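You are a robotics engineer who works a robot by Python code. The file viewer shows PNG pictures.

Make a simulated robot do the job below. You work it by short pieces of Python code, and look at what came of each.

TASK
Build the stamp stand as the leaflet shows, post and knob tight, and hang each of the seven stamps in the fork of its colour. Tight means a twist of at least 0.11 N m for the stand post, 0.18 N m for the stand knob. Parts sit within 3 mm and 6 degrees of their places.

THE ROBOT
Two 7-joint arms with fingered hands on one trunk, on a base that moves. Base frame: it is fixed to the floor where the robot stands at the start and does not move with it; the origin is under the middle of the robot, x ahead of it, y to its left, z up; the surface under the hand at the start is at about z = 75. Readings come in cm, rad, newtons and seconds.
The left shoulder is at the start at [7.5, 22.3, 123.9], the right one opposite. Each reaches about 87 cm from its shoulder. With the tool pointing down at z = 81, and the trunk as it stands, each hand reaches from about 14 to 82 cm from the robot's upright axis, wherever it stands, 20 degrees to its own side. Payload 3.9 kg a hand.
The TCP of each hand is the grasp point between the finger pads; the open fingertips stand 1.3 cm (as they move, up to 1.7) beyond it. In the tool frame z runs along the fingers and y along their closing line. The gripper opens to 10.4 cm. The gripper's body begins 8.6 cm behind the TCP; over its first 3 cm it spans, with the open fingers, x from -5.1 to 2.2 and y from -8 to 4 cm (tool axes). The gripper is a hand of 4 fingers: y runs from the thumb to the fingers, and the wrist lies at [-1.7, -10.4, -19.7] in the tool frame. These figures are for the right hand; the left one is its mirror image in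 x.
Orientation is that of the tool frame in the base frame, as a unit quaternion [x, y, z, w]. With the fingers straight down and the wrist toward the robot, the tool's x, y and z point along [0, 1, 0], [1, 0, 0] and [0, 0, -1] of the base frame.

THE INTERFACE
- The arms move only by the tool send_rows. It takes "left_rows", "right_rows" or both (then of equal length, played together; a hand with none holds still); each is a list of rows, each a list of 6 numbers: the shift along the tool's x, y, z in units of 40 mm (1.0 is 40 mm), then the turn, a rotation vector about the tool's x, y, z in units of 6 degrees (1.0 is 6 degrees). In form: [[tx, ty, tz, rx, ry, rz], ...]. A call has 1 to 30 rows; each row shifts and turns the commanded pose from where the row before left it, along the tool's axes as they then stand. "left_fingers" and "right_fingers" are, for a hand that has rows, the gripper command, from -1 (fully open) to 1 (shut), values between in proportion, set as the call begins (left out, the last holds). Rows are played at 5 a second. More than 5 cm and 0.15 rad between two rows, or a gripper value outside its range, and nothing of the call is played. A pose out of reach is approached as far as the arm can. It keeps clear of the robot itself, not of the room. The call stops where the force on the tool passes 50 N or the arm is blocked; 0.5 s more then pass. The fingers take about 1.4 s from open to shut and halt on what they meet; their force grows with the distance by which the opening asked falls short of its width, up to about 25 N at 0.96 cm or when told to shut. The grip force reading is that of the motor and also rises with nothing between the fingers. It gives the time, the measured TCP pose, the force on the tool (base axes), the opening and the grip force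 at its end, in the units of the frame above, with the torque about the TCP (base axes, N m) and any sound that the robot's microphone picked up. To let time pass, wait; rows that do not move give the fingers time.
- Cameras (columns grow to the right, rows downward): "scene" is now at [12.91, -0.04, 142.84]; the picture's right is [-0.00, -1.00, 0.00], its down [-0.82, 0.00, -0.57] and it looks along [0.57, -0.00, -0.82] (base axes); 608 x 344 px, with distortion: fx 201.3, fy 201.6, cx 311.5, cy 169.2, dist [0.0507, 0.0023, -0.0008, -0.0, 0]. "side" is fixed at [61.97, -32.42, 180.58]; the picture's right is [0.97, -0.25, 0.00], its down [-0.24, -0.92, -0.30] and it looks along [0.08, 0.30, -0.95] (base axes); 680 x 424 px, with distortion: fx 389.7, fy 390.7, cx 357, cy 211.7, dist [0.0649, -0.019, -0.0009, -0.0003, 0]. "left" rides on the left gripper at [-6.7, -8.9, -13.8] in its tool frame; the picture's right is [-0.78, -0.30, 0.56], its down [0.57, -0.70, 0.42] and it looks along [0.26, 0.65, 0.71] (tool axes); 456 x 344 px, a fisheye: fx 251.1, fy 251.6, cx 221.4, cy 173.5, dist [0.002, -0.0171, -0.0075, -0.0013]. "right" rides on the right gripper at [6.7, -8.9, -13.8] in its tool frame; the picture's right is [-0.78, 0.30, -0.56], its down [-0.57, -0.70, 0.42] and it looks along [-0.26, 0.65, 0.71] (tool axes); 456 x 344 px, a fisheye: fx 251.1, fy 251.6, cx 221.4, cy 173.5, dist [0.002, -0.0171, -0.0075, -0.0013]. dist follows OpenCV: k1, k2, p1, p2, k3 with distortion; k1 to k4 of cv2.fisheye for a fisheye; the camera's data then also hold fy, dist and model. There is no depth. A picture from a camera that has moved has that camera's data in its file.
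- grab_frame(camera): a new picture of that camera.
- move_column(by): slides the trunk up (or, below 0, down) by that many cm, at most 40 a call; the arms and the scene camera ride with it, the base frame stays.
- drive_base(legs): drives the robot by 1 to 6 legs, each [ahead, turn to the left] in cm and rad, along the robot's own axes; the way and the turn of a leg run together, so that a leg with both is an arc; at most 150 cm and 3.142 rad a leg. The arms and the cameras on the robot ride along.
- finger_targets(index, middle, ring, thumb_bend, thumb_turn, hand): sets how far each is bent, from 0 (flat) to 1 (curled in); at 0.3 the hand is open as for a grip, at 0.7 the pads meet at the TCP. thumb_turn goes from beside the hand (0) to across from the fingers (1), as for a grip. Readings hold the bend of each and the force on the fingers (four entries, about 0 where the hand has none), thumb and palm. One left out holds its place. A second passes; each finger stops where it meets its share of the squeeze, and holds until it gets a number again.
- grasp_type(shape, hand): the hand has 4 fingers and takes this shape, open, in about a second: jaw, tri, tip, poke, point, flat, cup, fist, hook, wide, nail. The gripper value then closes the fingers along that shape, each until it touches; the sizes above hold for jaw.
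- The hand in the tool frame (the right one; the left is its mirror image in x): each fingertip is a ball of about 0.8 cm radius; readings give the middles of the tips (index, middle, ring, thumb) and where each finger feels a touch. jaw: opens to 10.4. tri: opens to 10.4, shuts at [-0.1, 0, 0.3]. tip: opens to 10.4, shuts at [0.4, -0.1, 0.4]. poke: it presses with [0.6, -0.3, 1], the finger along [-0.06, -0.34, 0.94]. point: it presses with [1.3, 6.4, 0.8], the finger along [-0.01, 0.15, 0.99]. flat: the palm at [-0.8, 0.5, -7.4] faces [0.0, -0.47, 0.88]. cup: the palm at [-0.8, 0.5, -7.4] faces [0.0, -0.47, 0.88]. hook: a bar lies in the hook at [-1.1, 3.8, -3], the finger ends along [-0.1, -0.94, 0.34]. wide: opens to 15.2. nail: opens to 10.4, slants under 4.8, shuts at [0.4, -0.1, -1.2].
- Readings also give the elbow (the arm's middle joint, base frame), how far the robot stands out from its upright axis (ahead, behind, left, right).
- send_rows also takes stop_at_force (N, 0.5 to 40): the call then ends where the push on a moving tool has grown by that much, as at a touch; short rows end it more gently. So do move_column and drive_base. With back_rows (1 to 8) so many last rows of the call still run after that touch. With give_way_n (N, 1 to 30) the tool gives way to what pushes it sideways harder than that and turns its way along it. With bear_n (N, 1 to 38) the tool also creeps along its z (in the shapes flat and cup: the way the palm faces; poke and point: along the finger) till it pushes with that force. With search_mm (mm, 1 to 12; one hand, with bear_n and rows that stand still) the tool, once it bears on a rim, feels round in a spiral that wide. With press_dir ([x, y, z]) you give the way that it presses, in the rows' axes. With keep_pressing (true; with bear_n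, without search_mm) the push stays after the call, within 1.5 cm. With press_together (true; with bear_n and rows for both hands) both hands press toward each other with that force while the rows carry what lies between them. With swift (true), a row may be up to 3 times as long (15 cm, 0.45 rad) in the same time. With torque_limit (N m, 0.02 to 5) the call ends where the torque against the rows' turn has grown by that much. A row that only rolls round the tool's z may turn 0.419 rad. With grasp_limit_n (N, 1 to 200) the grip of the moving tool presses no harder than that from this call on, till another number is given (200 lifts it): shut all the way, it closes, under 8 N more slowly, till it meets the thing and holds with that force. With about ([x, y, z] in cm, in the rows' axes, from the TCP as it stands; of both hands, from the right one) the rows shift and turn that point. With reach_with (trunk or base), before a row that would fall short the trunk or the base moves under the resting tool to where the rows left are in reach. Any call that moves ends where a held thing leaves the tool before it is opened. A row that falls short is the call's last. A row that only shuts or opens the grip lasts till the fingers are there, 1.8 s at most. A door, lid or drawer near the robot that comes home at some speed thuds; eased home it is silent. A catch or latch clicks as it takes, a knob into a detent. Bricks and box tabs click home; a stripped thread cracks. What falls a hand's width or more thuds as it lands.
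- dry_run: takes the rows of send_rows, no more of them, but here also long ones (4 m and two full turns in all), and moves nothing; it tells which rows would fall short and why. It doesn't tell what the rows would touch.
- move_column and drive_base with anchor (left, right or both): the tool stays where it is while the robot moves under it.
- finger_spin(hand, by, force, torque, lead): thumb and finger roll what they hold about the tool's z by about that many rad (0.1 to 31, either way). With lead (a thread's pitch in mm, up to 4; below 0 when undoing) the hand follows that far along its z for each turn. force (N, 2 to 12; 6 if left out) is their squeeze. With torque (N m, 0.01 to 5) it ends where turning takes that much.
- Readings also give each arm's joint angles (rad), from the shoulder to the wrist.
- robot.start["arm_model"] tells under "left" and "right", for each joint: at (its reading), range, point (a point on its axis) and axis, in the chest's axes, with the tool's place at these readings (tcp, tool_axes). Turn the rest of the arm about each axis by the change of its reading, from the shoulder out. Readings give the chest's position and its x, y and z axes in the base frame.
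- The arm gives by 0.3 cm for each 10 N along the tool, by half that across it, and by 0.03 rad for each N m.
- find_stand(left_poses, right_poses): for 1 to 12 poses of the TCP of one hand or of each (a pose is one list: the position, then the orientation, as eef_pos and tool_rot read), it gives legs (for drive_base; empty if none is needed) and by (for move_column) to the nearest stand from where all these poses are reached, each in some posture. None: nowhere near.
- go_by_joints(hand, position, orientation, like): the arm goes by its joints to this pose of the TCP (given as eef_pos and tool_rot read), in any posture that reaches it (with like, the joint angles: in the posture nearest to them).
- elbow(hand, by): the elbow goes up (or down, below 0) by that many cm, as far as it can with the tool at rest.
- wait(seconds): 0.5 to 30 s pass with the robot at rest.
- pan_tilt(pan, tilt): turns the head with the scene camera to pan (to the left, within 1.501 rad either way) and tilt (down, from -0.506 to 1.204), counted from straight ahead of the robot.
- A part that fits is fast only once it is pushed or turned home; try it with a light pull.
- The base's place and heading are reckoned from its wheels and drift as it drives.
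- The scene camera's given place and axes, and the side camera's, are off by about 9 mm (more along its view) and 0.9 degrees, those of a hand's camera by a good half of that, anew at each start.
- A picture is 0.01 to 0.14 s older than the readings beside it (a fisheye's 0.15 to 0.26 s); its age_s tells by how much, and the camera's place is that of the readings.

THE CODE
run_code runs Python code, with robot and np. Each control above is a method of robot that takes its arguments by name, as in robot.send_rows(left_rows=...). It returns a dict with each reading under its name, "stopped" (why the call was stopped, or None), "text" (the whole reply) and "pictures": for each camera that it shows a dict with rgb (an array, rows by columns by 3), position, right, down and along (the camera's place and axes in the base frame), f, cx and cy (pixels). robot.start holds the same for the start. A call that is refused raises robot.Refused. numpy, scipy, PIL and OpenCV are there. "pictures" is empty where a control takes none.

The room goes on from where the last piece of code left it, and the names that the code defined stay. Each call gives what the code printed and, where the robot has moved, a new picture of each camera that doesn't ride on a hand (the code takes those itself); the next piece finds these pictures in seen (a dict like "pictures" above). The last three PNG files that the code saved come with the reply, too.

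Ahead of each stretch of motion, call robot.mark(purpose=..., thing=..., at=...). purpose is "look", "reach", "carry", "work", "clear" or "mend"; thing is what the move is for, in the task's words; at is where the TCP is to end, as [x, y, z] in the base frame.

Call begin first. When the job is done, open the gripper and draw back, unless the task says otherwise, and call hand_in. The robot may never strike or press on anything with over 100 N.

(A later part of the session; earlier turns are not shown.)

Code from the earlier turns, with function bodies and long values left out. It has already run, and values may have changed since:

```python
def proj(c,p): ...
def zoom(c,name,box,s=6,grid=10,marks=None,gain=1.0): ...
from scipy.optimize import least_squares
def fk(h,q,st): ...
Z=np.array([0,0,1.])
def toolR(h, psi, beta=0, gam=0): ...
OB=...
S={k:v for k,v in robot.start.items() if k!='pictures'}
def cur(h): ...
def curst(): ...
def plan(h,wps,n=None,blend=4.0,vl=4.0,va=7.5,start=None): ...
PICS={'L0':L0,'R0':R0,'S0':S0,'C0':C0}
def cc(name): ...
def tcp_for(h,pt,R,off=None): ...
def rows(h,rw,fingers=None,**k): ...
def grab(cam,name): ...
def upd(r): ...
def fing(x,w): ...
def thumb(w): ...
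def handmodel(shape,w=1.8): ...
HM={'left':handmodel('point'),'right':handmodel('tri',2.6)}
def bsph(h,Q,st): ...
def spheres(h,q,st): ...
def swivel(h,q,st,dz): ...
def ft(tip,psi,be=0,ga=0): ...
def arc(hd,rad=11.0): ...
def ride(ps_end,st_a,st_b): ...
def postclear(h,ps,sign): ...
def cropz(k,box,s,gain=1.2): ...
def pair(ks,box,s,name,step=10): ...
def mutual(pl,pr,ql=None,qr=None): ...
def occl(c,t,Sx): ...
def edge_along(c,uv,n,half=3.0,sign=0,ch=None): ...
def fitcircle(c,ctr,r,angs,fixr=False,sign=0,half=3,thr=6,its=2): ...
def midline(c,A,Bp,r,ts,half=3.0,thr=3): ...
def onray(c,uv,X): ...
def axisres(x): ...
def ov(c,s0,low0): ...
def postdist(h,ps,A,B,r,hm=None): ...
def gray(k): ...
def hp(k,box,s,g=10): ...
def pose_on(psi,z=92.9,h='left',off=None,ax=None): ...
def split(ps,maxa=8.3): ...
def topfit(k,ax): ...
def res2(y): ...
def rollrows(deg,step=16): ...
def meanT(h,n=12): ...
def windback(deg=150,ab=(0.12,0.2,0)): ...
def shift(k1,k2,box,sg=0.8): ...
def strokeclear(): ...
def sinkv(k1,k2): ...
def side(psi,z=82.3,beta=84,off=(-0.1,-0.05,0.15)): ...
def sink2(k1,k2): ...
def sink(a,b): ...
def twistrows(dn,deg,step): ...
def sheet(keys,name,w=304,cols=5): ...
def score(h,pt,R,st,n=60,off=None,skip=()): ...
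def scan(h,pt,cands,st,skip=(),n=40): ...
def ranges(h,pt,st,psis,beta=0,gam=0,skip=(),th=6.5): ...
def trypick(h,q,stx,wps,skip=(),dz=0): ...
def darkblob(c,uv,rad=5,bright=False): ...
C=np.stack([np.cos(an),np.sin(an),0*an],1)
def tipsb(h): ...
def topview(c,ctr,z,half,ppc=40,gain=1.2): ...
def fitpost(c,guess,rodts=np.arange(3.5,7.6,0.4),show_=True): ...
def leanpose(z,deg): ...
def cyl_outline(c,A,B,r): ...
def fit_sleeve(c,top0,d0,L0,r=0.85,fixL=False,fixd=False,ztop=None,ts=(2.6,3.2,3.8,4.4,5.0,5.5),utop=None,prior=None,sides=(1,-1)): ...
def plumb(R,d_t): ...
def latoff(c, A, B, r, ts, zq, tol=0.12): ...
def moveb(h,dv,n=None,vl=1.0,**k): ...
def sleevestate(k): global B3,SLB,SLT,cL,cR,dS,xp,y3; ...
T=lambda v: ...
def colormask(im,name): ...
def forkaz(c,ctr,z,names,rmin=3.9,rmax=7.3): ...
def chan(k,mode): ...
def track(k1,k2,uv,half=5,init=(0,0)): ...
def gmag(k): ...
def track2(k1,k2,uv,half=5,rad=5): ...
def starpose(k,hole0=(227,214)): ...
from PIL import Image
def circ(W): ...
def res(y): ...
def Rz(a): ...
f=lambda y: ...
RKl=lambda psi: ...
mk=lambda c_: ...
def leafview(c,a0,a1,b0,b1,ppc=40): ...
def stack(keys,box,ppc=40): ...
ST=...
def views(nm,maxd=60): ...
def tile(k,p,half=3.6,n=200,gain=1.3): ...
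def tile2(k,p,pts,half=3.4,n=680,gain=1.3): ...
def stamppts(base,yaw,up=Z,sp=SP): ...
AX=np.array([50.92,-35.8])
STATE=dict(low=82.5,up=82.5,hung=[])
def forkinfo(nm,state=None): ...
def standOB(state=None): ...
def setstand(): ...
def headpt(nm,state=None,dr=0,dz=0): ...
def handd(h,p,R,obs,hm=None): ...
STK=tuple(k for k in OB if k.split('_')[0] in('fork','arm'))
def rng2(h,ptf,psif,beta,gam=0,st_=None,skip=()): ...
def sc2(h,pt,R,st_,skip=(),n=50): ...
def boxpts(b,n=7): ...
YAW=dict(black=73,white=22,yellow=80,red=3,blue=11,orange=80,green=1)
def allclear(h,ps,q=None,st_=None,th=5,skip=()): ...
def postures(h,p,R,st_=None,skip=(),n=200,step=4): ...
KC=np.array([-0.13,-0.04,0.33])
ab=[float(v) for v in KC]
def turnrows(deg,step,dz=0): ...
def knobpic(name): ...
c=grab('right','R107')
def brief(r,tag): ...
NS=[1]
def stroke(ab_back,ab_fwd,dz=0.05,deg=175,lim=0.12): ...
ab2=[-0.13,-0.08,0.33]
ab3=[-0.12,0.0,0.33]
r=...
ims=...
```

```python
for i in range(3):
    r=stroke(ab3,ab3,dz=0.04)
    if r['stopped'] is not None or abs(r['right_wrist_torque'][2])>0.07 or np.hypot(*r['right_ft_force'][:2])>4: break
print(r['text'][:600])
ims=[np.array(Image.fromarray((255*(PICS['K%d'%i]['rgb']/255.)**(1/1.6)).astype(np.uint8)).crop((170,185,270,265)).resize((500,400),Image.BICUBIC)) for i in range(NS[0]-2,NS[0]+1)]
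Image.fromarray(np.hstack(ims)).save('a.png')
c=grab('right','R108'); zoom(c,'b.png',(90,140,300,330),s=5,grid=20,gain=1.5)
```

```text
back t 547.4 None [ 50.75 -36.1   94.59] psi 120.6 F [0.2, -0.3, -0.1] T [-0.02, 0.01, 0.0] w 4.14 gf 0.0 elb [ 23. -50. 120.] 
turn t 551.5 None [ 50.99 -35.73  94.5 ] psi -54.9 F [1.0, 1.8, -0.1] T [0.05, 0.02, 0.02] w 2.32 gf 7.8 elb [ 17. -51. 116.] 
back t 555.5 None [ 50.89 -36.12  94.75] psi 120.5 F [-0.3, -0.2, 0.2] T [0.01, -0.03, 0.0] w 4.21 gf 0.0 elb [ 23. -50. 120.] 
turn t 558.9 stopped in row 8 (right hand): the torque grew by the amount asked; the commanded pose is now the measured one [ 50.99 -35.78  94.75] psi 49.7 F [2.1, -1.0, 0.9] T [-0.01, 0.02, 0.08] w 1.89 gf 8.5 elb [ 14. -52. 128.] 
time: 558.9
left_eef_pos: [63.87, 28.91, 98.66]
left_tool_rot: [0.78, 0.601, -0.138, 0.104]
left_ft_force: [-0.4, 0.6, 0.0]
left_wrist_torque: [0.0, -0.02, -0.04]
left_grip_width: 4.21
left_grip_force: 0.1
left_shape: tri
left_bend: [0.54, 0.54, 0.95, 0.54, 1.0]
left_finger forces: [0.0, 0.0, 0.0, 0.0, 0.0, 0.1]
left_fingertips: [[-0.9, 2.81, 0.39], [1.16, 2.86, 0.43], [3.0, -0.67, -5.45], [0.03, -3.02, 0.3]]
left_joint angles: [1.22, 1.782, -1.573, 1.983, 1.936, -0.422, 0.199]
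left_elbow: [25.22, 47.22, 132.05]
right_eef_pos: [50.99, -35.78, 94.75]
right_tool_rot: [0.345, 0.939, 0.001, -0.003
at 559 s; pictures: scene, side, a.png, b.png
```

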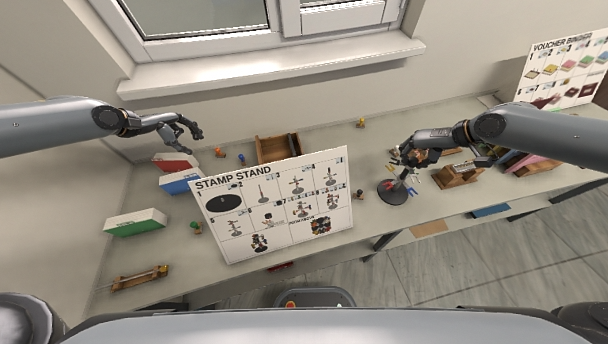

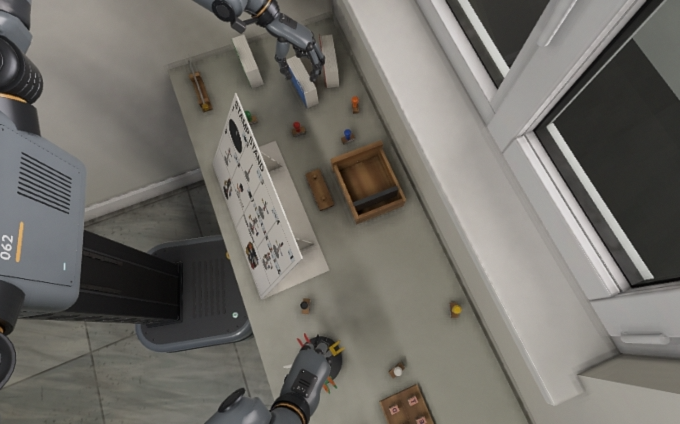

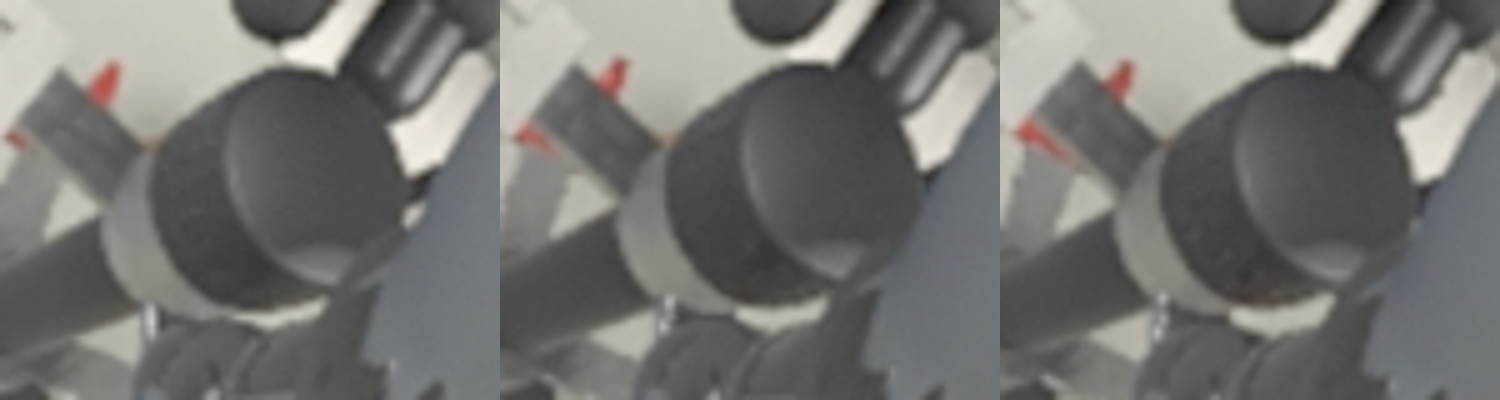

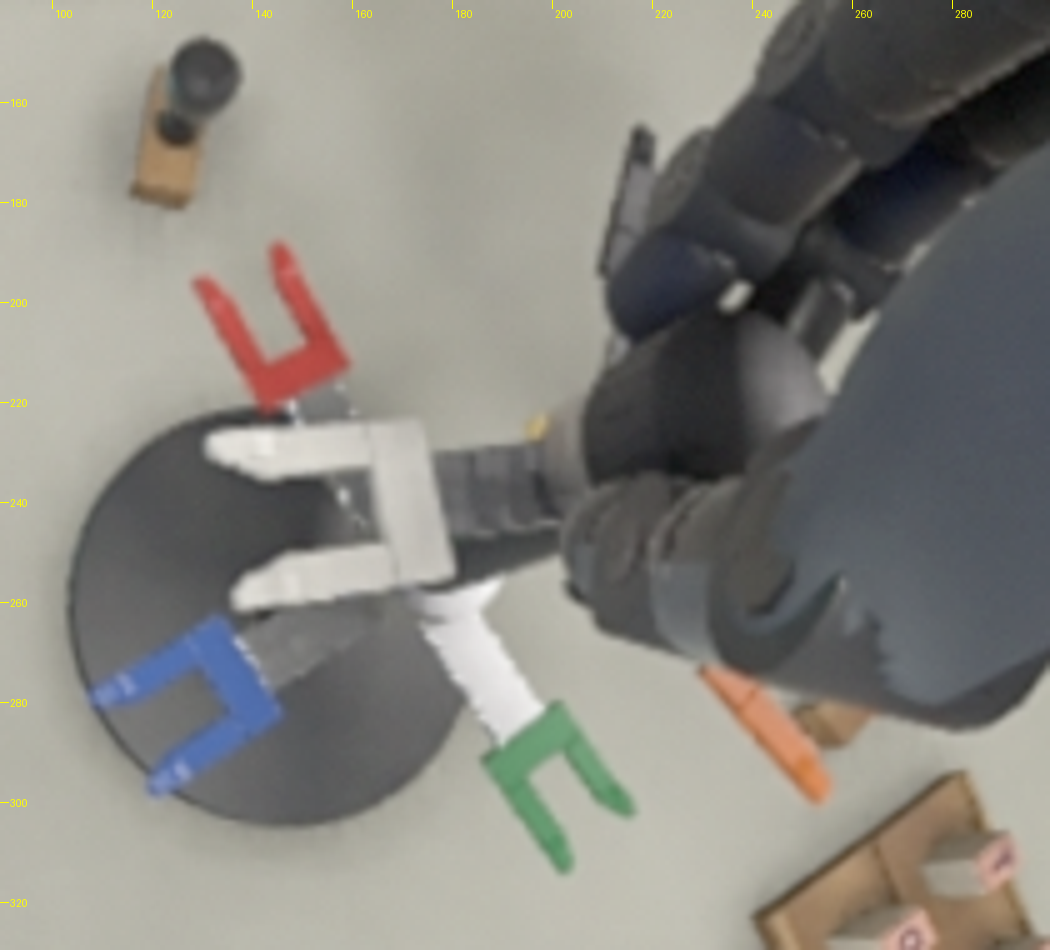

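```python
c=cc('R108'); x,E,m=fitcircle(c,np.r_[AX,75.5],5.67,np.arange(100,330,6),fixr=True); print('plate',x.round(2),len(E),m)
print(forkaz(c,x[:2],84.3,['red','blue','green']),forkaz(c,x[:2],92.2,['white','orange'],3.0,6.3))
Image.fromarray(np.hstack([topview(c,x[:2],84.3,8,40),topview(c,x[:2],92.2,8,40)])).save('a.png')
for k in('K9','K8','K5','K2'):
    c_=cc(k); x_,E,m=fitcircle(c_,np.r_[AX,75.5],5.67,np.arange(120,330,6),fixr=True); print(k,x_.round(2),len(E),round(m,3),forkaz(c_,x_[:2],84.3,['red','blue','green']),forkaz(c_,x_[:2],92.2,['white','orange'],3.0,6.3))
a=grab('side','S108'); a0=cc('S104')
Image.fromarray(np.hstack([topview(a,AX,84.3,9,35),topview(cc('S97'),AX,84.3,9,35)])).save('b.png')
print(r['text'][600:2000])
```

```text
plate [ 51.4  -36.18   5.67] 39 0.03456961724170249
{'red': (109.2, 5.21, np.float64(4.57)), 'blue': (200.0, 5.2, np.float64(4.66)), 'green': (289.3, 5.29, np.float64(3.42))} {'white': (191.7, 4.15, np.float64(3.23)), 'orange': (285.9, 4.88, np.float64(0.97))}
K9 [ 50.9  -35.92   5.67] 33 0.017 {'red': (123.1, 5.3, np.float64(0.68)), 'blue': (217.0, 5.1, np.float64(4.46)), 'green': (305.9, 5.21, np.float64(4.2))} {'white': (128.7, 3.54, np.float64(4.72)), 'orange': (315.3, 4.73, np.float64(2.45))}
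K8 [ 50.88 -36.06   5.67] 33 0.019 {'red': (122.5, 5.73, np.float64(0.55)), 'blue': (217.7, 5.12, np.float64(4.43)), 'green': (307.0, 5.16, np.float64(4.12))} {'white': (132.4, 3.65, np.float64(4.28)), 'orange': (317.5, 4.64, np.float64(2.37))}
K5 [ 50.95 -36.02   5.67] 32 0.02 {'red': (119.8, 6.26, np.float64(0.61)), 'blue': (217.7, 5.11, np.float64(4.5)), 'green': (307.4, 5.16, np.float64(4.22))} {'white': (129.9, 3.78, np.float64(5.07)), 'orange': (318.1, 4.47, np.float64(2.77))}
K2 [ 50.68 -35.7    5.67] 32 0.016 {'red': (119.8, 6.37, np.float64(0.62)), 'blue': (219.4, 5.11, np.float64(4.47)), 'green': (308.6, 5.24, np.float64(4.19))} {'white': (141.8, 3.78, np.float64(5.15)), 'orange': (318.6, 4.74, np.float64(2.39))}
]
right_ft_force: [2.1, -1.0, 0.9]
right_wrist_torque: [-0.01, 0.02, 0.08]
right_grip_width: 1.89
right_grip_force: 8.5
right_shape: tri
right_bend: [0.64, 0.61, 1.0, 0.62, 1.0]
right_finger forces: [2.4, 5.9, 0.0, 0.1, 7.3, 0.0]
right_fingertips: [[0.77, 1.47, 0.44], [-1.07, 2.03, 0.44], [-3.04, -0.41, -6.41], [0.01, -1.99, 0.32]]
right_touch: [[0.4, 1.07, 0.38], [-1.1, 1.46, 0.49], -, [-0.13, -1.25, 0.28]]
right_joint angles: [0.517, 1.674, -0.801, 2.098, 1.89, -0.661, -0.583]
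right_elbow: [13.71, -52.41, 127.69]
right joints allow a turn about the tool's z of: [0.175, -2.967]
trunk travel left (down, up): [-69.7, 24.3]
robot x, y, heading: [5.7, -0.59, -0.113]
stands out: [61.4, 24.3, 56.9, 57.9]
chest position: [5.72, -0.72, 124.49]
chest axes: [[0.9938, -0.1113, -0.0008], [0.1113, 0.9938, 0.0008], [0.0007, -0.0009, 1.0]]
head pan, tilt: [-0.005, 0.969]
stopped in row 8 (right hand): the torque grew by the amount asked; the commanded pose is now the measured one
at 559 s; pictures: a.png, b.png
```

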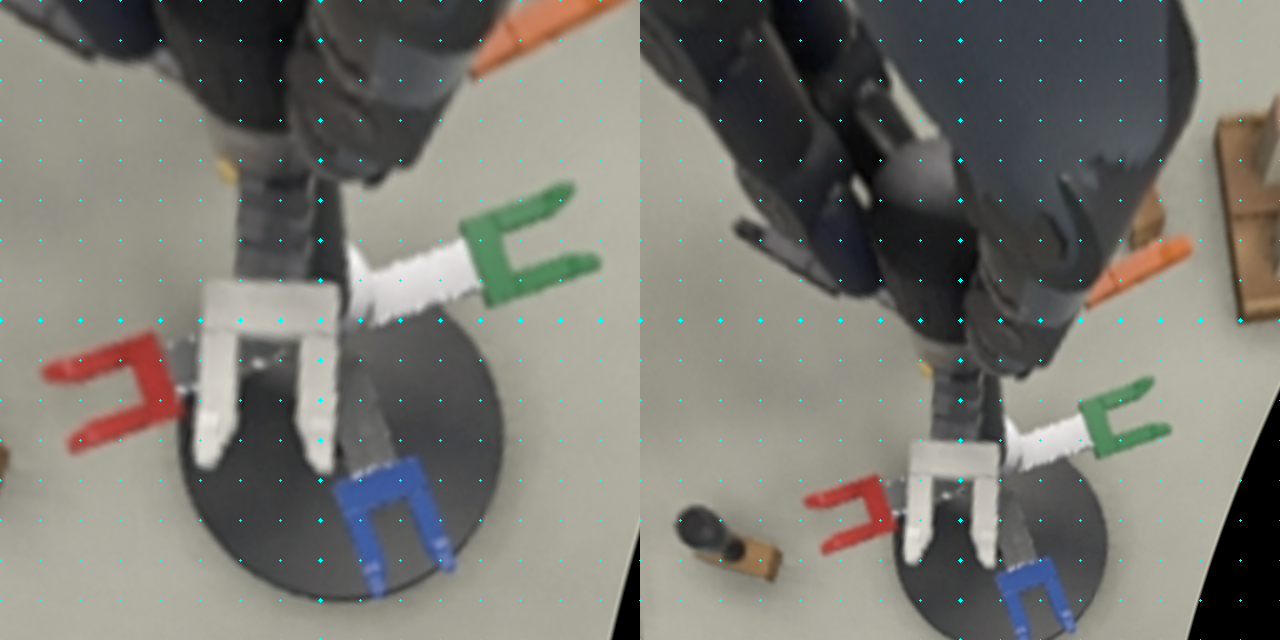

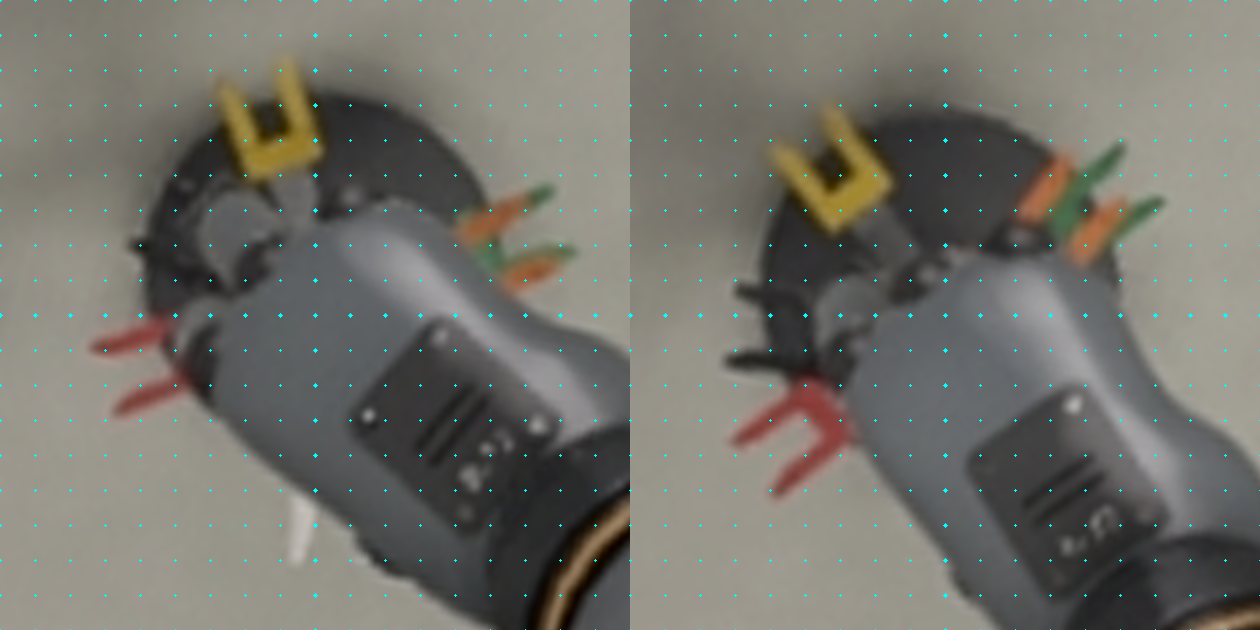

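```python
tp=np.array(S['right_fingertips'])[[0,1,3]]
s_=least_squares(lambda y: np.linalg.norm(tp[:,:2]-y[:2],axis=1)-y[2],[0,0,2.1]); print(s_.x.round(2))
pm,Rm=PICS['R108']['tool']; R=Rm; kc=pm+Rm@np.r_[s_.x[:2],0.33]; print(kc.round(2))
ctr_=0.5*(kc[:2]+x[:2]); dv=np.r_[ctr_,94.45]-(pm+Rm@KC); print(dv.round(2))
robot.mark(purpose='work',thing='stand knob',at=[float(v) for v in (pm+dv).round(1)])
r=rows('right',[[0]*6]+[T(dv/2)]*2,fingers=0.3)
c=grab('right','R109'); x2,E,m=fitcircle(c,np.r_[x[:2],75.5],5.67,np.arange(100,330,6),fixr=True); print('plate',x2.round(2),len(E),m)
pm,Rm=PICS['R109']['tool']; print('axis in tool',(Rm.T@(np.r_[x2[:2],94.4]-pm)).round(2))
zoom(c,'a.png',(160,170,290,280),s=8,grid=20,gain=1.6,marks=np.vstack([proj(c,np.r_[x2[:2],95.25]+1.47*C),proj(c,np.r_[x2[:2],93.55]+1.47*C)]))
```

```text
[-0.69 -0.02  2.09]
[ 51.53 -36.32  94.38]
[ 0.38 -0.28  0.07]
t 560.9 stopped None
right [ 51.3  -36.18  94.84] psi 49.3 z [-0.003  0.003 -1.   ] F [1.0, 0.2, -0.3] T [0.03, -0.02, 0.02] w 3.59 gf 0.2 ff [0.1, 0.0, 0.0, 0.0, 0.0, 0.1]
   q [ 0.522  1.665 -0.799  2.08   1.894 -0.674 -0.59 ] elb [13.94, -52.16, 127.24] (2.0, 'top', 'hand14') chest z 124.42
   right joints allow a turn about the tool's z of : [0.175, -2.967]
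   tips [[0.87, 2.65, 0.36], [-1.11, 2.76, 0.45], [-2.97, -0.69, -5.41], [0.07, -2.68, 0.35]]
plate [ 51.49 -36.35   5.67] 37 0.026306624133233925
axis in tool [-0.23 -0.02  0.46]
at 561 s; pictures: scene, side, a.png
```

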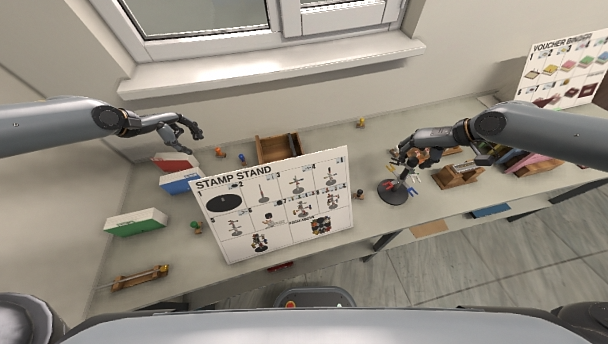

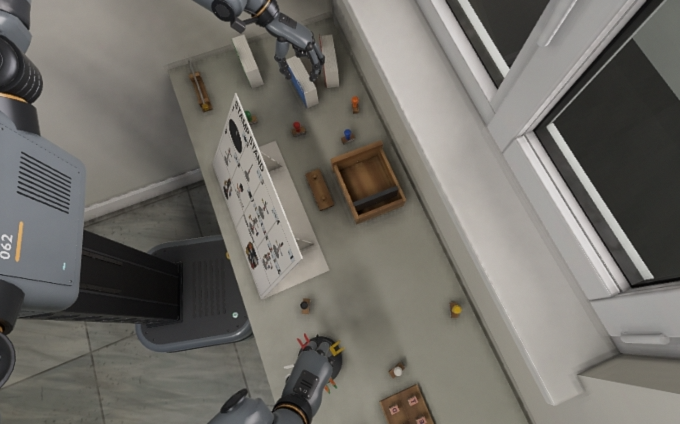

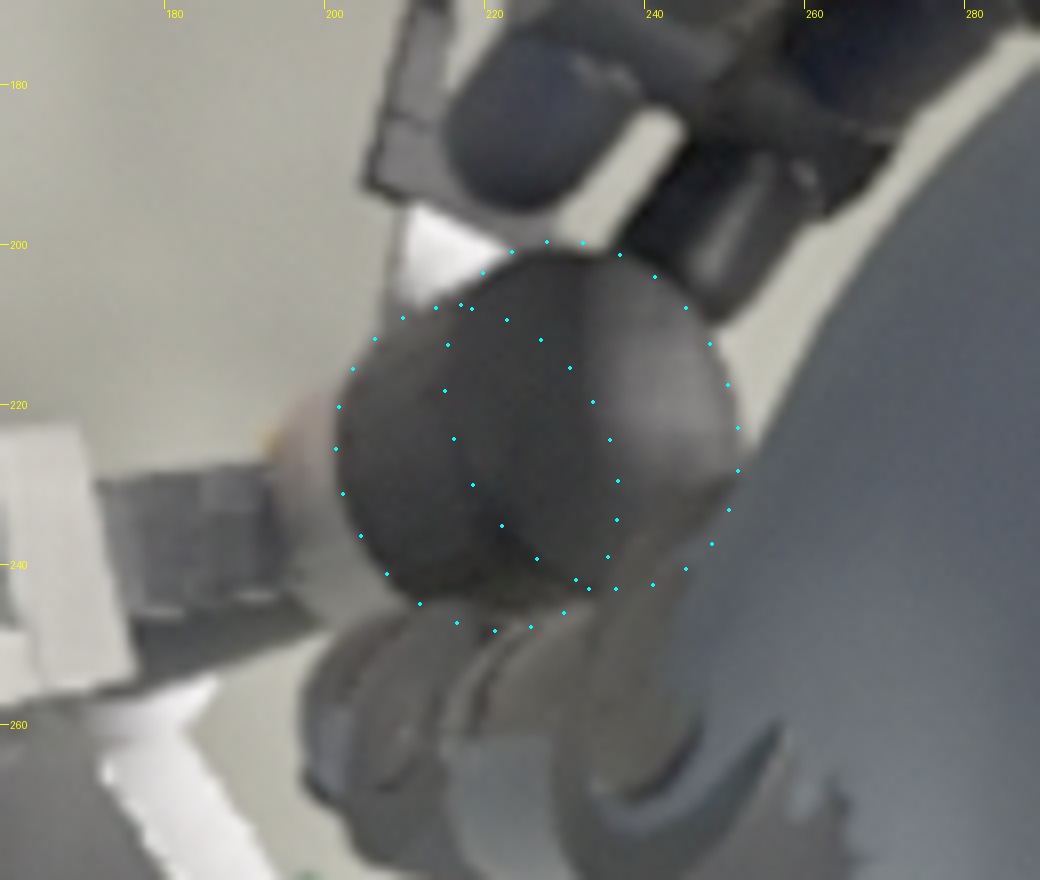

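```python
r=rows('right',[[-0.02,0,0,0,0,0]]+[[0]*6]*6,fingers=1,grasp_limit_n=20)
tp=np.array(S['right_fingertips'])[[0,1,3]]
s_=least_squares(lambda y: np.linalg.norm(tp[:,:2]-y[:2],axis=1)-y[2],[0,0,2.1]); print(s_.x.round(2))
c0=grab('right','R110')
if abs(s_.x[0]+0.13)<0.25 and S['right_grip_force']>12:
    abk=[float(s_.x[0]),float(s_.x[1]),0.33]
    r=rows('right',[[0]*6]*4+[[0,0,0,0,0,2.0/6]]*12,bear_n=8,about=abk,torque_limit=0.21); print(r.get('heard'))
    c=grab('right','R111')
    for c_ in(c0,c):
        x_,E,m=fitcircle(c_,np.r_[x2[:2],75.5],5.67,np.arange(100,330,6),fixr=True); print(x_.round(2),len(E),round(m,3),forkaz(c_,x_[:2],84.3,['red','blue','green']))
    zoom(c,'a.png',(90,140,300,330),s=5,grid=20,gain=1.5)
```

```text
t 563.2 stopped None
right [ 51.38 -36.15  94.85] psi 49.5 z [-0.001  0.003 -1.   ] F [-0.4, 0.3, 0.4] T [0.0, -0.01, 0.03] w 2.07 gf 13.6 ff [6.3, 6.5, 0.0, 0.0, 12.7, 0.0]
   q [ 0.522  1.662 -0.798  2.077  1.895 -0.675 -0.593] elb [13.87, -52.51, 126.93] (2.0, 'top', 'hand14') chest z 124.42
   left_mean force : [-0.13, 0.03, -0.12]
   right_mean force : [-0.69, -0.46, -0.35]
   right_touch : [[0.57, 1.4, 0.39], [-0.65, 1.29, 0.36], None, [-0.04, -1.43, 0.35]]
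   right joints allow a turn about the tool's z of : [0.175, -2.967]
   tips [[0.77, 1.75, 0.44], [-1.1, 1.76, 0.36], [-2.93, -0.47, -6.4], [-0.04, -1.83, 0.29]]
[-0.17  0.08  1.92]
t 568.0 stopped None
right [ 51.42 -36.    94.59] psi 25.7 z [ 0.001 -0.003 -1.   ] F [-2.1, -2.5, 6.2] T [0.03, 0.06, 0.2] w 2.04 gf 20.6 ff [12.0, 7.3, 0.1, 0.0, 20.3, 0.0]
   q [ 0.438  1.735 -0.864  2.236  1.237 -0.489  0.298] elb [12.29, -52.39, 128.43] (1.9, 'top', 'hand18') chest z 124.58
   right_touch : [[0.59, 1.3, 0.46], [-0.76, 1.22, 0.26], None, [-0.05, -1.5, 0.34]]
   right joints allow a turn about the tool's z of : [2.443, 0.0]
   tips [[0.77, 1.75, 0.44], [-1.15, 1.7, 0.34], [-2.93, -0.47, -6.4], [-0.04, -1.83, 0.29]]
None
[ 51.47 -36.22   5.67] 37 0.033 {'red': (109.1, 5.2, np.float64(4.51)), 'blue': (199.6, 5.19, np.float64(4.58)), 'green': (289.1, 5.29, np.float64(3.44))}
[ 51.43 -36.17   5.67] 36 0.027 {'red': (98.8, 5.19, np.float64(4.53)), 'blue': (189.2, 5.15, np.float64(4.48)), 'green': (278.9, 5.26, np.float64(3.56))}
at 568 s; pictures: scene, side, a.png
```

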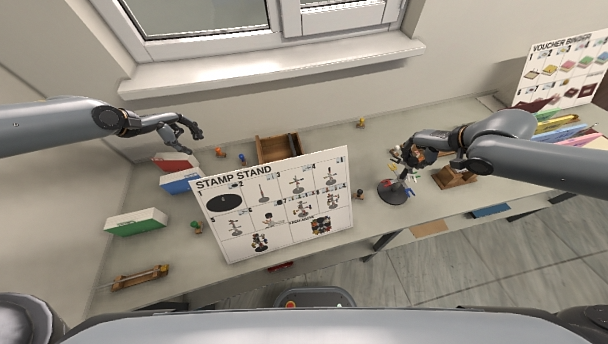

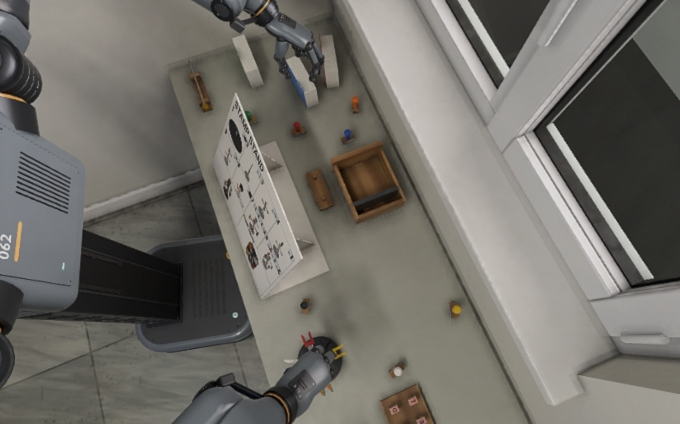

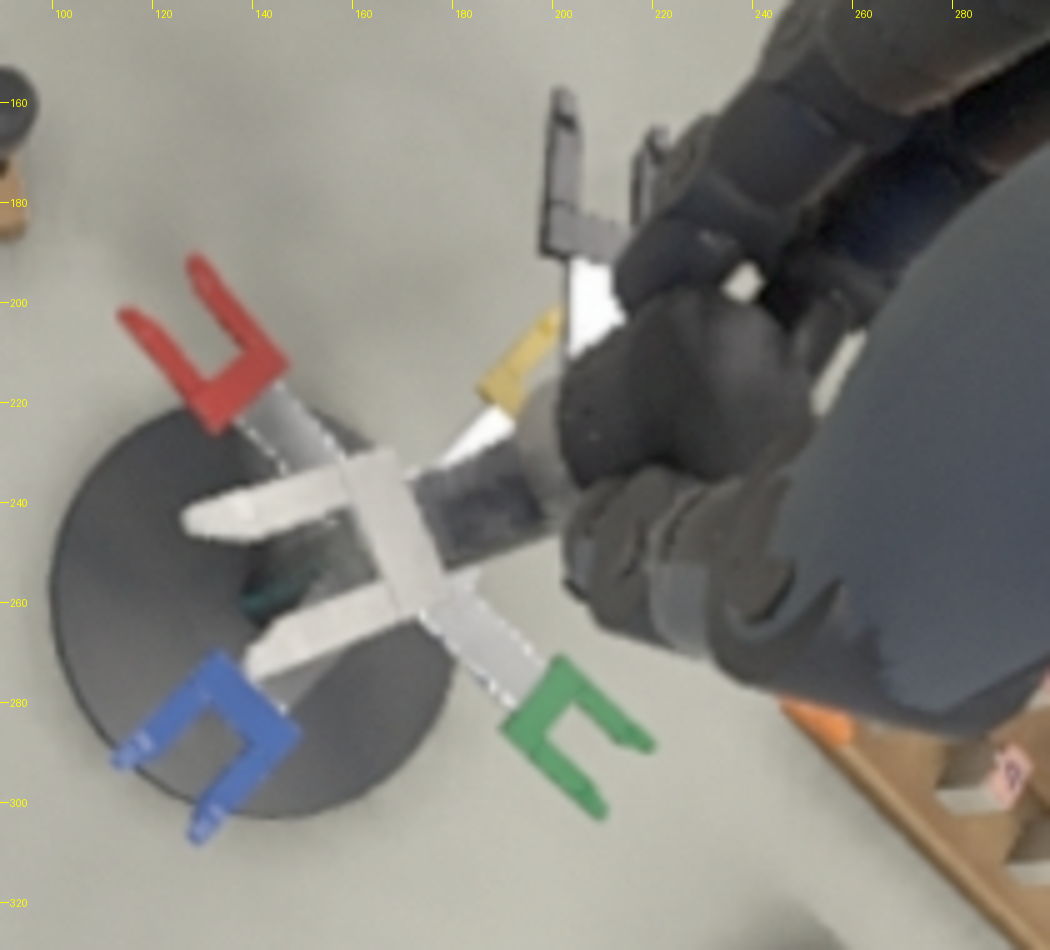

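```python
r=rows('right',[[0,0,0,0,0,1.5/6]]*4+[[0]*6]*2,bear_n=8,about=abk); print(r.get('heard'))
Ts=[r['right_wrist_torque']]
for i in range(2):
    r=upd(robot.wait(seconds=0.5)); Ts.append(r['right_wrist_torque']); print(r['right_wrist_torque'],r['right_ft_force'],r.get('right_mean force'),r.get('heard'))
c=grab('right','R112'); print(np.mean(Ts,0).round(3))
x_,E,m=fitcircle(c,np.r_[x2[:2],75.5],5.67,np.arange(100,330,6),fixr=True); print(x_.round(2),len(E),round(m,3),forkaz(c,x_[:2],84.3,['red','blue','green']))
```

```text
t 569.3 stopped None
right [ 51.43 -35.98  94.58] psi 19.8 z [ 0.    -0.003 -1.   ] F [-2.9, -2.3, 7.4] T [0.05, 0.04, 0.23] w 2.04 gf 20.0 ff [11.4, 7.1, 0.0, 0.1, 21.1, 0.0]
   q [ 0.387  1.733 -0.846  2.257  1.042 -0.501  0.543] elb [11.96, -52.39, 128.36] (1.9, 'top', 'hand18') chest z 124.59
   left_mean force : [0.07, -0.12, -0.17]
   right_mean force : [-2.39, -2.34, 8.01]
   right_touch : [[0.56, 1.33, 0.41], [-0.81, 1.24, 0.23], None, [-0.05, -1.44, 0.23]]
   right joints allow a turn about the tool's z of : [2.443, 0.0]
   tips [[0.77, 1.75, 0.44], [-1.15, 1.7, 0.34], [-2.93, -0.47, -6.4], [-0.04, -1.83, 0.29]]
None
[0.0, 0.0, 0.23] [-2.4, -2.6, 7.5] [-2.08, -2.36, 7.6] None
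[0.01, -0.02, 0.24] [-2.7, -2.6, 7.3] [-2.56, -2.41, 7.63] None
[0.02  0.007 0.233]
[ 51.39 -36.18   5.67] 37 0.024 {'red': (100.1, 5.2, np.float64(4.49)), 'blue': (190.0, 5.2, np.float64(4.28)), 'green': (279.8, 5.24, np.float64(3.59))}
at 570 s; pictures: scene, side
```

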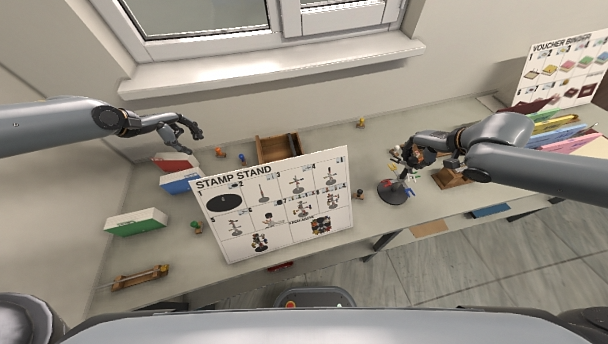

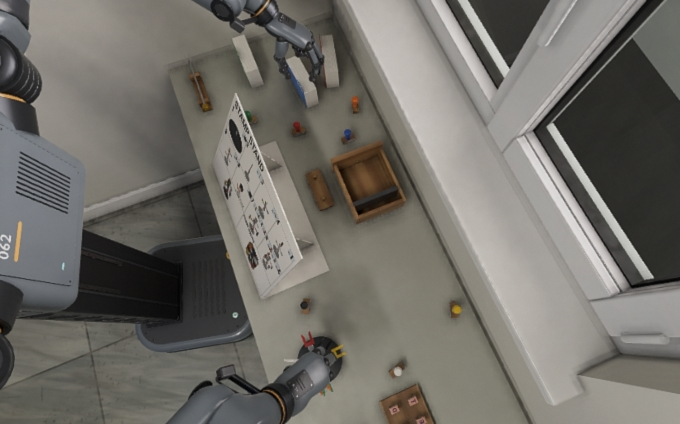

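```python
AX=np.array([51.42,-36.2]); STATE.update(low=54.7,up=54.7); setstand(); OB['plate']=(np.r_[AX,75.4],np.array([5.2,5.2,0.6]),np.eye(3))
HM['left']=handmodel('tip',3.2); HM['right']=handmodel('tip',3.2); ST['yellow']=(87.55,-33.25)
for bx in(5.7,7.5):
  for hd in(-6.4,-2,3):
    for z in(124,118,112,106):
        st_=(bx,-0.6,np.radians(hd),z); best_=[]
        for psi in(-100,-90,-80,-70):
            for b_ in(35,45,55):
                s_=score('right',np.r_[ST['yellow'],79.35],toolR('right',psi,b_),st_,25,skip=('yellow',))
                if s_[1] is not None: best_.append((s_[0],psi,b_,s_[2][0],s_[2][1],s_[3]))
        print(bx,hd,z,sorted(best_,reverse=True)[:3])
```

```text
5.7 -6.4 124 []
5.7 -6.4 118 [(np.float64(6.7), -70, 55, 3.0, 'fork_black', np.float64(0.17)), (np.float64(1.8), -70, 45, -1.4, 'fork_black', np.float64(0.12))]
5.7 -6.4 112 [(np.float64(7.7), -80, 35, 4.6, 'wall', np.float64(0.17)), (np.float64(6.3), -70, 45, 2.2, 'leaflet', np.float64(0.21)), (np.float64(6.3), -80, 45, 2.9, 'fork_black', np.float64(0.14))]
5.7 -6.4 106 [(np.float64(9.1), -80, 35, 3.6, 'fork_black', np.float64(0.35)), (np.float64(7.8), -70, 35, 2.8, 'leaflet', np.float64(0.3)), (np.float64(7.3), -90, 45, 2.7, 'fork_red', np.float64(0.26))]
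5.7 -2 124 []
5.7 -2 118 [(np.float64(8.4), -70, 55, 3.7, 'leaflet', np.float64(0.27)), (np.float64(7.5), -80, 35, 4.4, 'fork_black', np.float64(0.15)), (np.float64(6.6), -70, 35, 1.8, 'fork_black', np.float64(0.28))]
5.7 -2 112 [(np.float64(9.0), -90, 35, 4.4, 'fork_black', np.float64(0.3)), (8.4, -70, 45, 2.9, 'leaflet', np.float64(0.41)), (np.float64(8.2), -80, 45, 2.7, 'fork_black', np.float64(0.35))]
5.7 -2 106 [(7.2, -80, 45, 1.7, 'leaflet', np.float64(0.5)), (np.float64(7.0), -90, 35, 2.4, 'fork_black', np.float64(0.26)), (6.7, -80, 35, 1.2, 'fork_black', np.float64(0.44))]
5.7 3 124 [(np.float64(5.8), -70, 35, 3.2, 'fork_black', np.float64(0.06)), (np.float64(2.7), -70, 45, 0.4, 'fork_black', np.float64(0.03)), (np.float64(0.8), -80, 55, -0.5, 'fork_black', np.float64(-0.07))]
5.7 3 118 [(np.float64(8.4), -80, 35, 4.2, 'fork_black', np.float64(0.24)), (np.float64(8.3), -90, 35, 4.8, 'wall', np.float64(0.23)), (np.float64(7.8), -70, 45, 2.7, 'fork_black', np.float64(0.31))]
5.7 3 112 [(8.6, -80, 35, 3.1, 'fork_black', np.float64(0.4)), (8.3, -80, 45, 2.8, 'fork_red', np.float64(0.49)), (8.0, -70, 35, 2.5, 'leaflet', np.float64(0.47))]
5.7 3 106 [(7.4, -80, 35, 1.9, 'fork_red', np.float64(0.54)), (7.0, -100, 45, 1.5, 'fork_red', np.float64(0.42)), (np.float64(7.0), -100, 35, 2.2, 'fork_black', np.float64(0.28))]
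7.5 -6.4 124 []
7.5 -6.4 118 [(np.float64(7.1), -70, 55, 4.4, 'fork_black', np.float64(0.11)), (np.float64(5.5), -90, 45, 3.9, 'fork_black', np.float64(-0.04)), (np.float64(5.4), -70, 45, 2.7, 'leaflet', np.float64(0.07))]
7.5 -6.4 112 [(np.float64(8.1), -80, 45, 2.8, 'leaflet', np.float64(0.33)), (np.float64(7.2), -70, 35, 2.0, 'fork_black', np.float64(0.32)), (7.1, -80, 55, 1.6, 'leaflet', np.float64(0.35))]
7.5 -6.4 106 [(np.float64(8.7), -90, 35, 4.2, 'fork_black', np.float64(0.27)), (8.0, -70, 35, 2.5, 'fork_red', np.float64(0.48)), (7.5, -80, 45, 2.0, 'leaflet', np.float64(0.46))]
7.5 -2 124 [(np.float64(6.7), -70, 35, 3.9, 'fork_black', np.float64(0.08)), (np.float64(4.1), -70, 45, 0.9, 'fork_black', np.float64(0.12)), (np.float64(-0.7), -70, 55, -2.3, 'fork_black', np.float64(-0.04))]
7.5 -2 118 [(np.float64(7.1), -70, 45, 2.0, 'fork_black', np.float64(0.31)), (np.float64(6.9), -70, 35, 2.5, 'fork_black', np.float64(0.24)), (np.float64(6.8), -90, 35, 4.8, 'fork_black', np.float64(0.08))]
7.5 -2 112 [(8.7, -90, 45, 3.2, 'fork_black', np.float64(0.38)), (8.4, -80, 35, 2.9, 'fork_black', np.float64(0.39)), (np.float64(7.7), -90, 35, 3.2, 'fork_black', np.float64(0.25))]
7.5 -2 106 [(8.2, -90, 35, 2.7, 'leaflet', np.float64(0.4)), (7.3, -90, 45, 1.8, 'black', np.float64(0.53)), (7.2, -70, 35, 1.7, 'leaflet', np.float64(0.49))]
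7.5 3 124 [(np.float64(8.1), -80, 35, 4.2, 'fork_black', np.float64(0.21)), (np.float64(7.5), -70, 35, 2.4, 'fork_black', np.float64(0.31)), (np.float64(6.1), -70, 55, 1.4, 'leaflet', np.float64(0.27))]
7.5 3 118 [(8.3, -90, 35, 2.8, 'fork_black', np.float64(0.37)), (np.float64(8.1), -100, 55, 4.6, 'fork_black', np.float64(0.21)), (np.float64(7.9), -90, 45, 2.9, 'fork_black', np.float64(0.3))]
7.5 3 112 [(8.6, -80, 35, 3.1, 'fork_black', np.float64(0.55)), (8.0, -80, 45, 2.5, 'fork_red', np.float64(0.58)), (np.float64(7.6), -100, 35, 2.9, 'top', np.float64(0.27))]
7.5 3 106 [(8.0, -100, 35, 2.5, 'fork_red', np.float64(0.42)), (np.float64(7.1), -80, 35, 3.1, 'top', np.float64(0.2)), (6.9, -90, 35, 1.4, 'leaflet', np.float64(0.54))]
at 570 s; pictures: none, as the robot has not moved
```

```python
def stn(z,hd=-6.4,bx=5.7,by=-0.6): return (bx,by,np.radians(hd),z)
def withstate(low,up,hung=()):
    STATE.update(low=low,up=up,hung=list(hung)); setstand()
for z in(124,117,110):
    print('--- z',z); st_=stn(z); withstate(54.7,54.7)
    for nm,dls,bs in(('red',(0,12),(30,)),('blue',(0,12),(33,)),('green',(0,12),(33,))):
        for dl in dls:
            for b_ in bs: print(nm,dl,b_,'pick',sc2('left',np.r_[ST[nm],79.35],toolR('left',YAW[nm]+dl,b_),st_,(nm,),40),' place',sc2('left',headpt('red',dz=0.5),toolR('left',9.7+dl,b_),st_,('fork_red',),40),sc2('left',headpt('red',dr=3.3,dz=0.5),toolR('left',9.7+dl,b_),st_,('fork_red',),40))
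    withstate(-35.3,-35.3,['red'])
    for dl,b_ in((10,35),(20,40)): print('yellow place',dl,b_,sc2('right',headpt('yellow',dz=0.5),toolR('right',-80.3+90+dl,b_),st_,('fork_yellow',),40),'pick',sc2('right',np.r_[ST['yellow'],79.35],toolR('right',-100+dl,b_),st_,('yellow',),60))
withstate(54.7,54.7)
```

```text
--- z 124
red 0 30 pick 6.6 1.1bbox/and8 m0.59  place 7.5 2.0fork_/nd16 m0.35 6.7 1.2leafl/and5 m0.40
red 12 30 pick 7.3 1.9bbox/nd13 m0.34  place 7.9 2.4fork_/nd16 m0.35 6.8 1.5leafl/and5 m0.33
blue 0 33 pick 7.2 1.7orang/nd13 m1.01  place 7.5 2.1fork_/nd16 m0.34 6.3 0.8leafl/and5 m0.45
blue 12 33 pick 7.9 2.4orang/nd13 m0.40  place 8.1 2.6fork_/nd16 m0.38 6.7 1.2leafl/and5 m0.37
green 0 33 pick 8.2 2.7gbox/and5 m0.54  place 7.6 2.1fork_/nd16 m0.36 6.3 0.8leafl/and5 m0.42
green 12 33 pick 8.1 2.6gbox/and8 m0.45  place 8.1 2.6fork_/nd16 m0.38 6.6 1.2leafl/and5 m0.34
yellow place 10 35 7.4 1.9fork_/nd16 m0.62 pick none
yellow place 20 40 7.5 2.0fork_/nd16 m0.38 pick none
--- z 117
red 0 30 pick 6.2 1.1bbox/and8 m0.31  place 6.8 2.0fork_/nd16 m0.28 6.6 1.2leafl/and5 m0.34
red 12 30 pick 7.4 1.9bbox/nd13 m0.49  place 6.8 2.4fork_/nd16 m0.24 6.6 1.5leafl/and5 m0.31
blue 0 33 pick 7.2 1.7orang/nd13 m0.57  place 7.5 2.1fork_/nd16 m0.34 5.2 0.8leafl/and5 m0.28
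blue 12 33 pick 7.9 2.4orang/nd13 m0.84  place 7.6 2.6fork_/nd16 m0.30 3.5 1.2leafl/and5 m0.03
green 0 33 pick 8.2 2.7gbox/and5 m0.37  place 6.9 2.1fork_/nd16 m0.28 6.3 0.8leafl/and5 m0.42
green 12 33 pick 7.3 2.6gbox/and8 m0.27  place 6.4 2.6fork_/nd16 m0.18 6.2 1.2leafl/and5 m0.30
yellow place 10 35 7.4 1.9fork_/nd16 m0.44 pick none
yellow place 20 40 7.5 2.0fork_/nd16 m0.70 pick none
--- z 110
red 0 30 pick 6.6 1.1bbox/and8 m0.40  place 4.3 2.0fork_/nd16 m0.03 6.4 1.2leafl/and5 m0.32
red 12 30 pick 7.4 1.9bbox/nd13 m0.43  place 6.5 2.4fork_/nd16 m0.21 6.0 1.4leafl/fore m0.26
blue 0 33 pick 7.2 1.7orang/nd13 m0.78  place 7.4 2.1fork_/nd16 m0.33 3.1 0.8leafl/and5 m0.03
blue 12 33 pick 7.9 2.4orang/nd13 m0.69  place 5.6 2.6fork_/nd16 m0.10 4.2 1.2leafl/and5 m0.10
green 0 33 pick 7.3 2.7gbox/and5 m0.26  place 5.8 2.1fork_/nd16 m0.17 3.1 0.8leafl/and5 m0.03
green 12 33 pick 8.0 2.6gbox/and8 m0.34  place 5.6 2.6fork_/nd16 m0.10 5.1 1.2leafl/and5 m0.19
yellow place 10 35 7.4 1.9fork_/nd16 m0.38 pick none
yellow place 20 40 7.5 2.0fork_/nd16 m0.51 pick 5.9 2.6leafl/fore m0.13
at 570 s; pictures: none, as the robot has not moved
```

```python
HM['right']=handmodel('tip',3.0)
def polar(az,r_,z): return np.r_[AX,z]+Rz(az)@np.array([r_,0,0])
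def forkpose(az,r_=6.2,z=84.2,b_=38): 
    R_=toolR('right',az+90,b_); return (tcp_for('right',polar(az,r_,z),R_),R_)
pr,Rr=cur('right'); st=curst(); az0=-80.3
wr=[(pr+Z*3.5,Rr),(polar(-80,8,99),toolR('right',14,15)),forkpose(az0,11,90)]
arc=[forkpose(az0,9,86.5),forkpose(az0)]+[forkpose(a) for a in np.arange(az0-10,az0-91,-10)]
for dz in(0,-8,-15):
    q=swivel('right',np.array(S['right_joint angles']),st,dz) if dz else np.array(S['right_joint angles'])
    print(dz,q.round(2)); q=allclear('right',plan('right',wr,vl=3,va=6),q=q,skip=STK)
    q=allclear('right',plan('right',arc,vl=2,va=6,start=wr[-1]),q=q,skip=STK)
print('left')
pl0,Rl0=cur('left'); RR_=toolR('left',15,31); pRed=tcp_for('left',np.r_[ST['red'],79.35],RR_)
for dz in(0,-12,-20,-26):
    q=swivel('left',np.array(S['left_joint angles']),st,dz) if dz else np.array(S['left_joint angles'])
    print(dz,q.round(2),fk('left',q,st)[2][3].round(0)); q=allclear('left',plan('left',[(pRed+np.array([0.5,1.0,8]),RR_),(pRed,RR_)],vl=2,va=4),q=q,skip=('red','table'))
```

```text
0 [ 0.39  1.73 -0.85  2.26  1.04 -0.5   0.55]
right rows 9 err 0.0 margin (0.24, 4) q [ 0.44  1.41 -0.73  1.32  2.48 -0.92 -0.56] elb [ 16. -52. 120.] {'top': (2.1, 'hand17', 0), 'cradle': (3.7, 'hand13', 8), 'post': (3.9, 'hand17', 0)}
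right rows 20 err 10.3 margin (0.03, 5) q [-0.17  1.23 -0.48  2.28  2.83  1.3  -0.58] elb [  6. -50. 113.] {'top': (1.8, 'hand17', 18), 'cradle': (2.0, 'hand13', 1), 'post': (2.0, 'hand17', 17)}
-8 [-0.04  1.45 -0.3   2.23  1.06 -0.76  0.34]
right rows 9 err 0.0 margin (0.27, 4) q [ 0.17  1.15 -0.19  1.37  2.01 -1.1  -0.36] elb [ 14. -50. 113.] {'top': (2.1, 'hand17', 0), 'cradle': (3.7, 'hand13', 8), 'post': (3.9, 'hand17', 0)}
right rows 20 err 0.0 margin (0.25, 2) q [-0.58 -0.15 -0.13  2.1  -0.67 -0.8   1.61] elb [ -2. -17.  99.] {'cradle': (2.0, 'hand13', 1)}
-15 [-0.09  1.18 -0.14  2.22  1.   -0.99  0.2 ]
right rows 9 err 0.0 margin (0.28, 4) q [ 0.14  1.    0.    1.38  1.8  -1.22 -0.31] elb [ 14. -48. 109.] {'top': (2.1, 'hand17', 0), 'cradle': (3.7, 'hand13', 8), 'post': (3.9, 'hand17', 0)}
right rows 20 err 0.0 margin (0.07, 2) q [-0.57 -0.33 -0.07  2.1  -0.66 -0.74  1.43] elb [ -0. -12. 100.] {'cradle': (2.0, 'hand13', 1)}
left
0 [ 1.22  1.78 -1.57  1.98  1.94 -0.42  0.2 ] [ 25.  47. 132.]
left rows 13 err 0.0 margin (0.46, 4) q [-0.06  1.25 -0.73  1.74 -0.01 -0.2   1.95] elb [ 19.  47. 113.] {'leaflet': (0.4, 'hand0', 9), 'bbox': (1.8, 'hand13', 10), 'lwall': (2.1, 'fore', 7)}
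-12 [ 0.05  1.43 -0.17  1.95  1.55 -0.8   0.32] [ 22.  49. 120.]
left rows 13 err 0.0 margin (0.48, 4) q [-0.24  0.91 -0.32  1.83  0.58 -0.47  1.04] elb [ 14.  43. 106.] {'leaflet': (0.4, 'hand0', 9), 'bbox': (1.8, 'hand13', 10), 'lwall': (2.5, 'fore', 3)}
-20 [ 0.02  1.13  0.02  1.94  1.35 -1.07  0.28] [ 21.  46. 112.]
left rows 13 err 0.0 margin (0.49, 4) q [-0.26  0.69 -0.14  1.84  0.65 -0.63  0.75] elb [ 12.  39. 102.] {'leaflet': (0.4, 'hand0', 9), 'bbox': (1.8, 'hand13', 10)}
-26 [ 0.07  0.86  0.15  1.94  1.18 -1.3   0.21] [ 22.  42. 106.]
left rows 13 err 0.0 margin (0.49, 4) q [-0.25  0.45  0.02  1.84  0.65 -0.79  0.5 ] elb [12. 34. 99.] {'leaflet': (0.4, 'hand0', 9), 'bbox': (1.8, 'hand13', 10)}
at 570 s; pictures: none, as the robot has not moved
```

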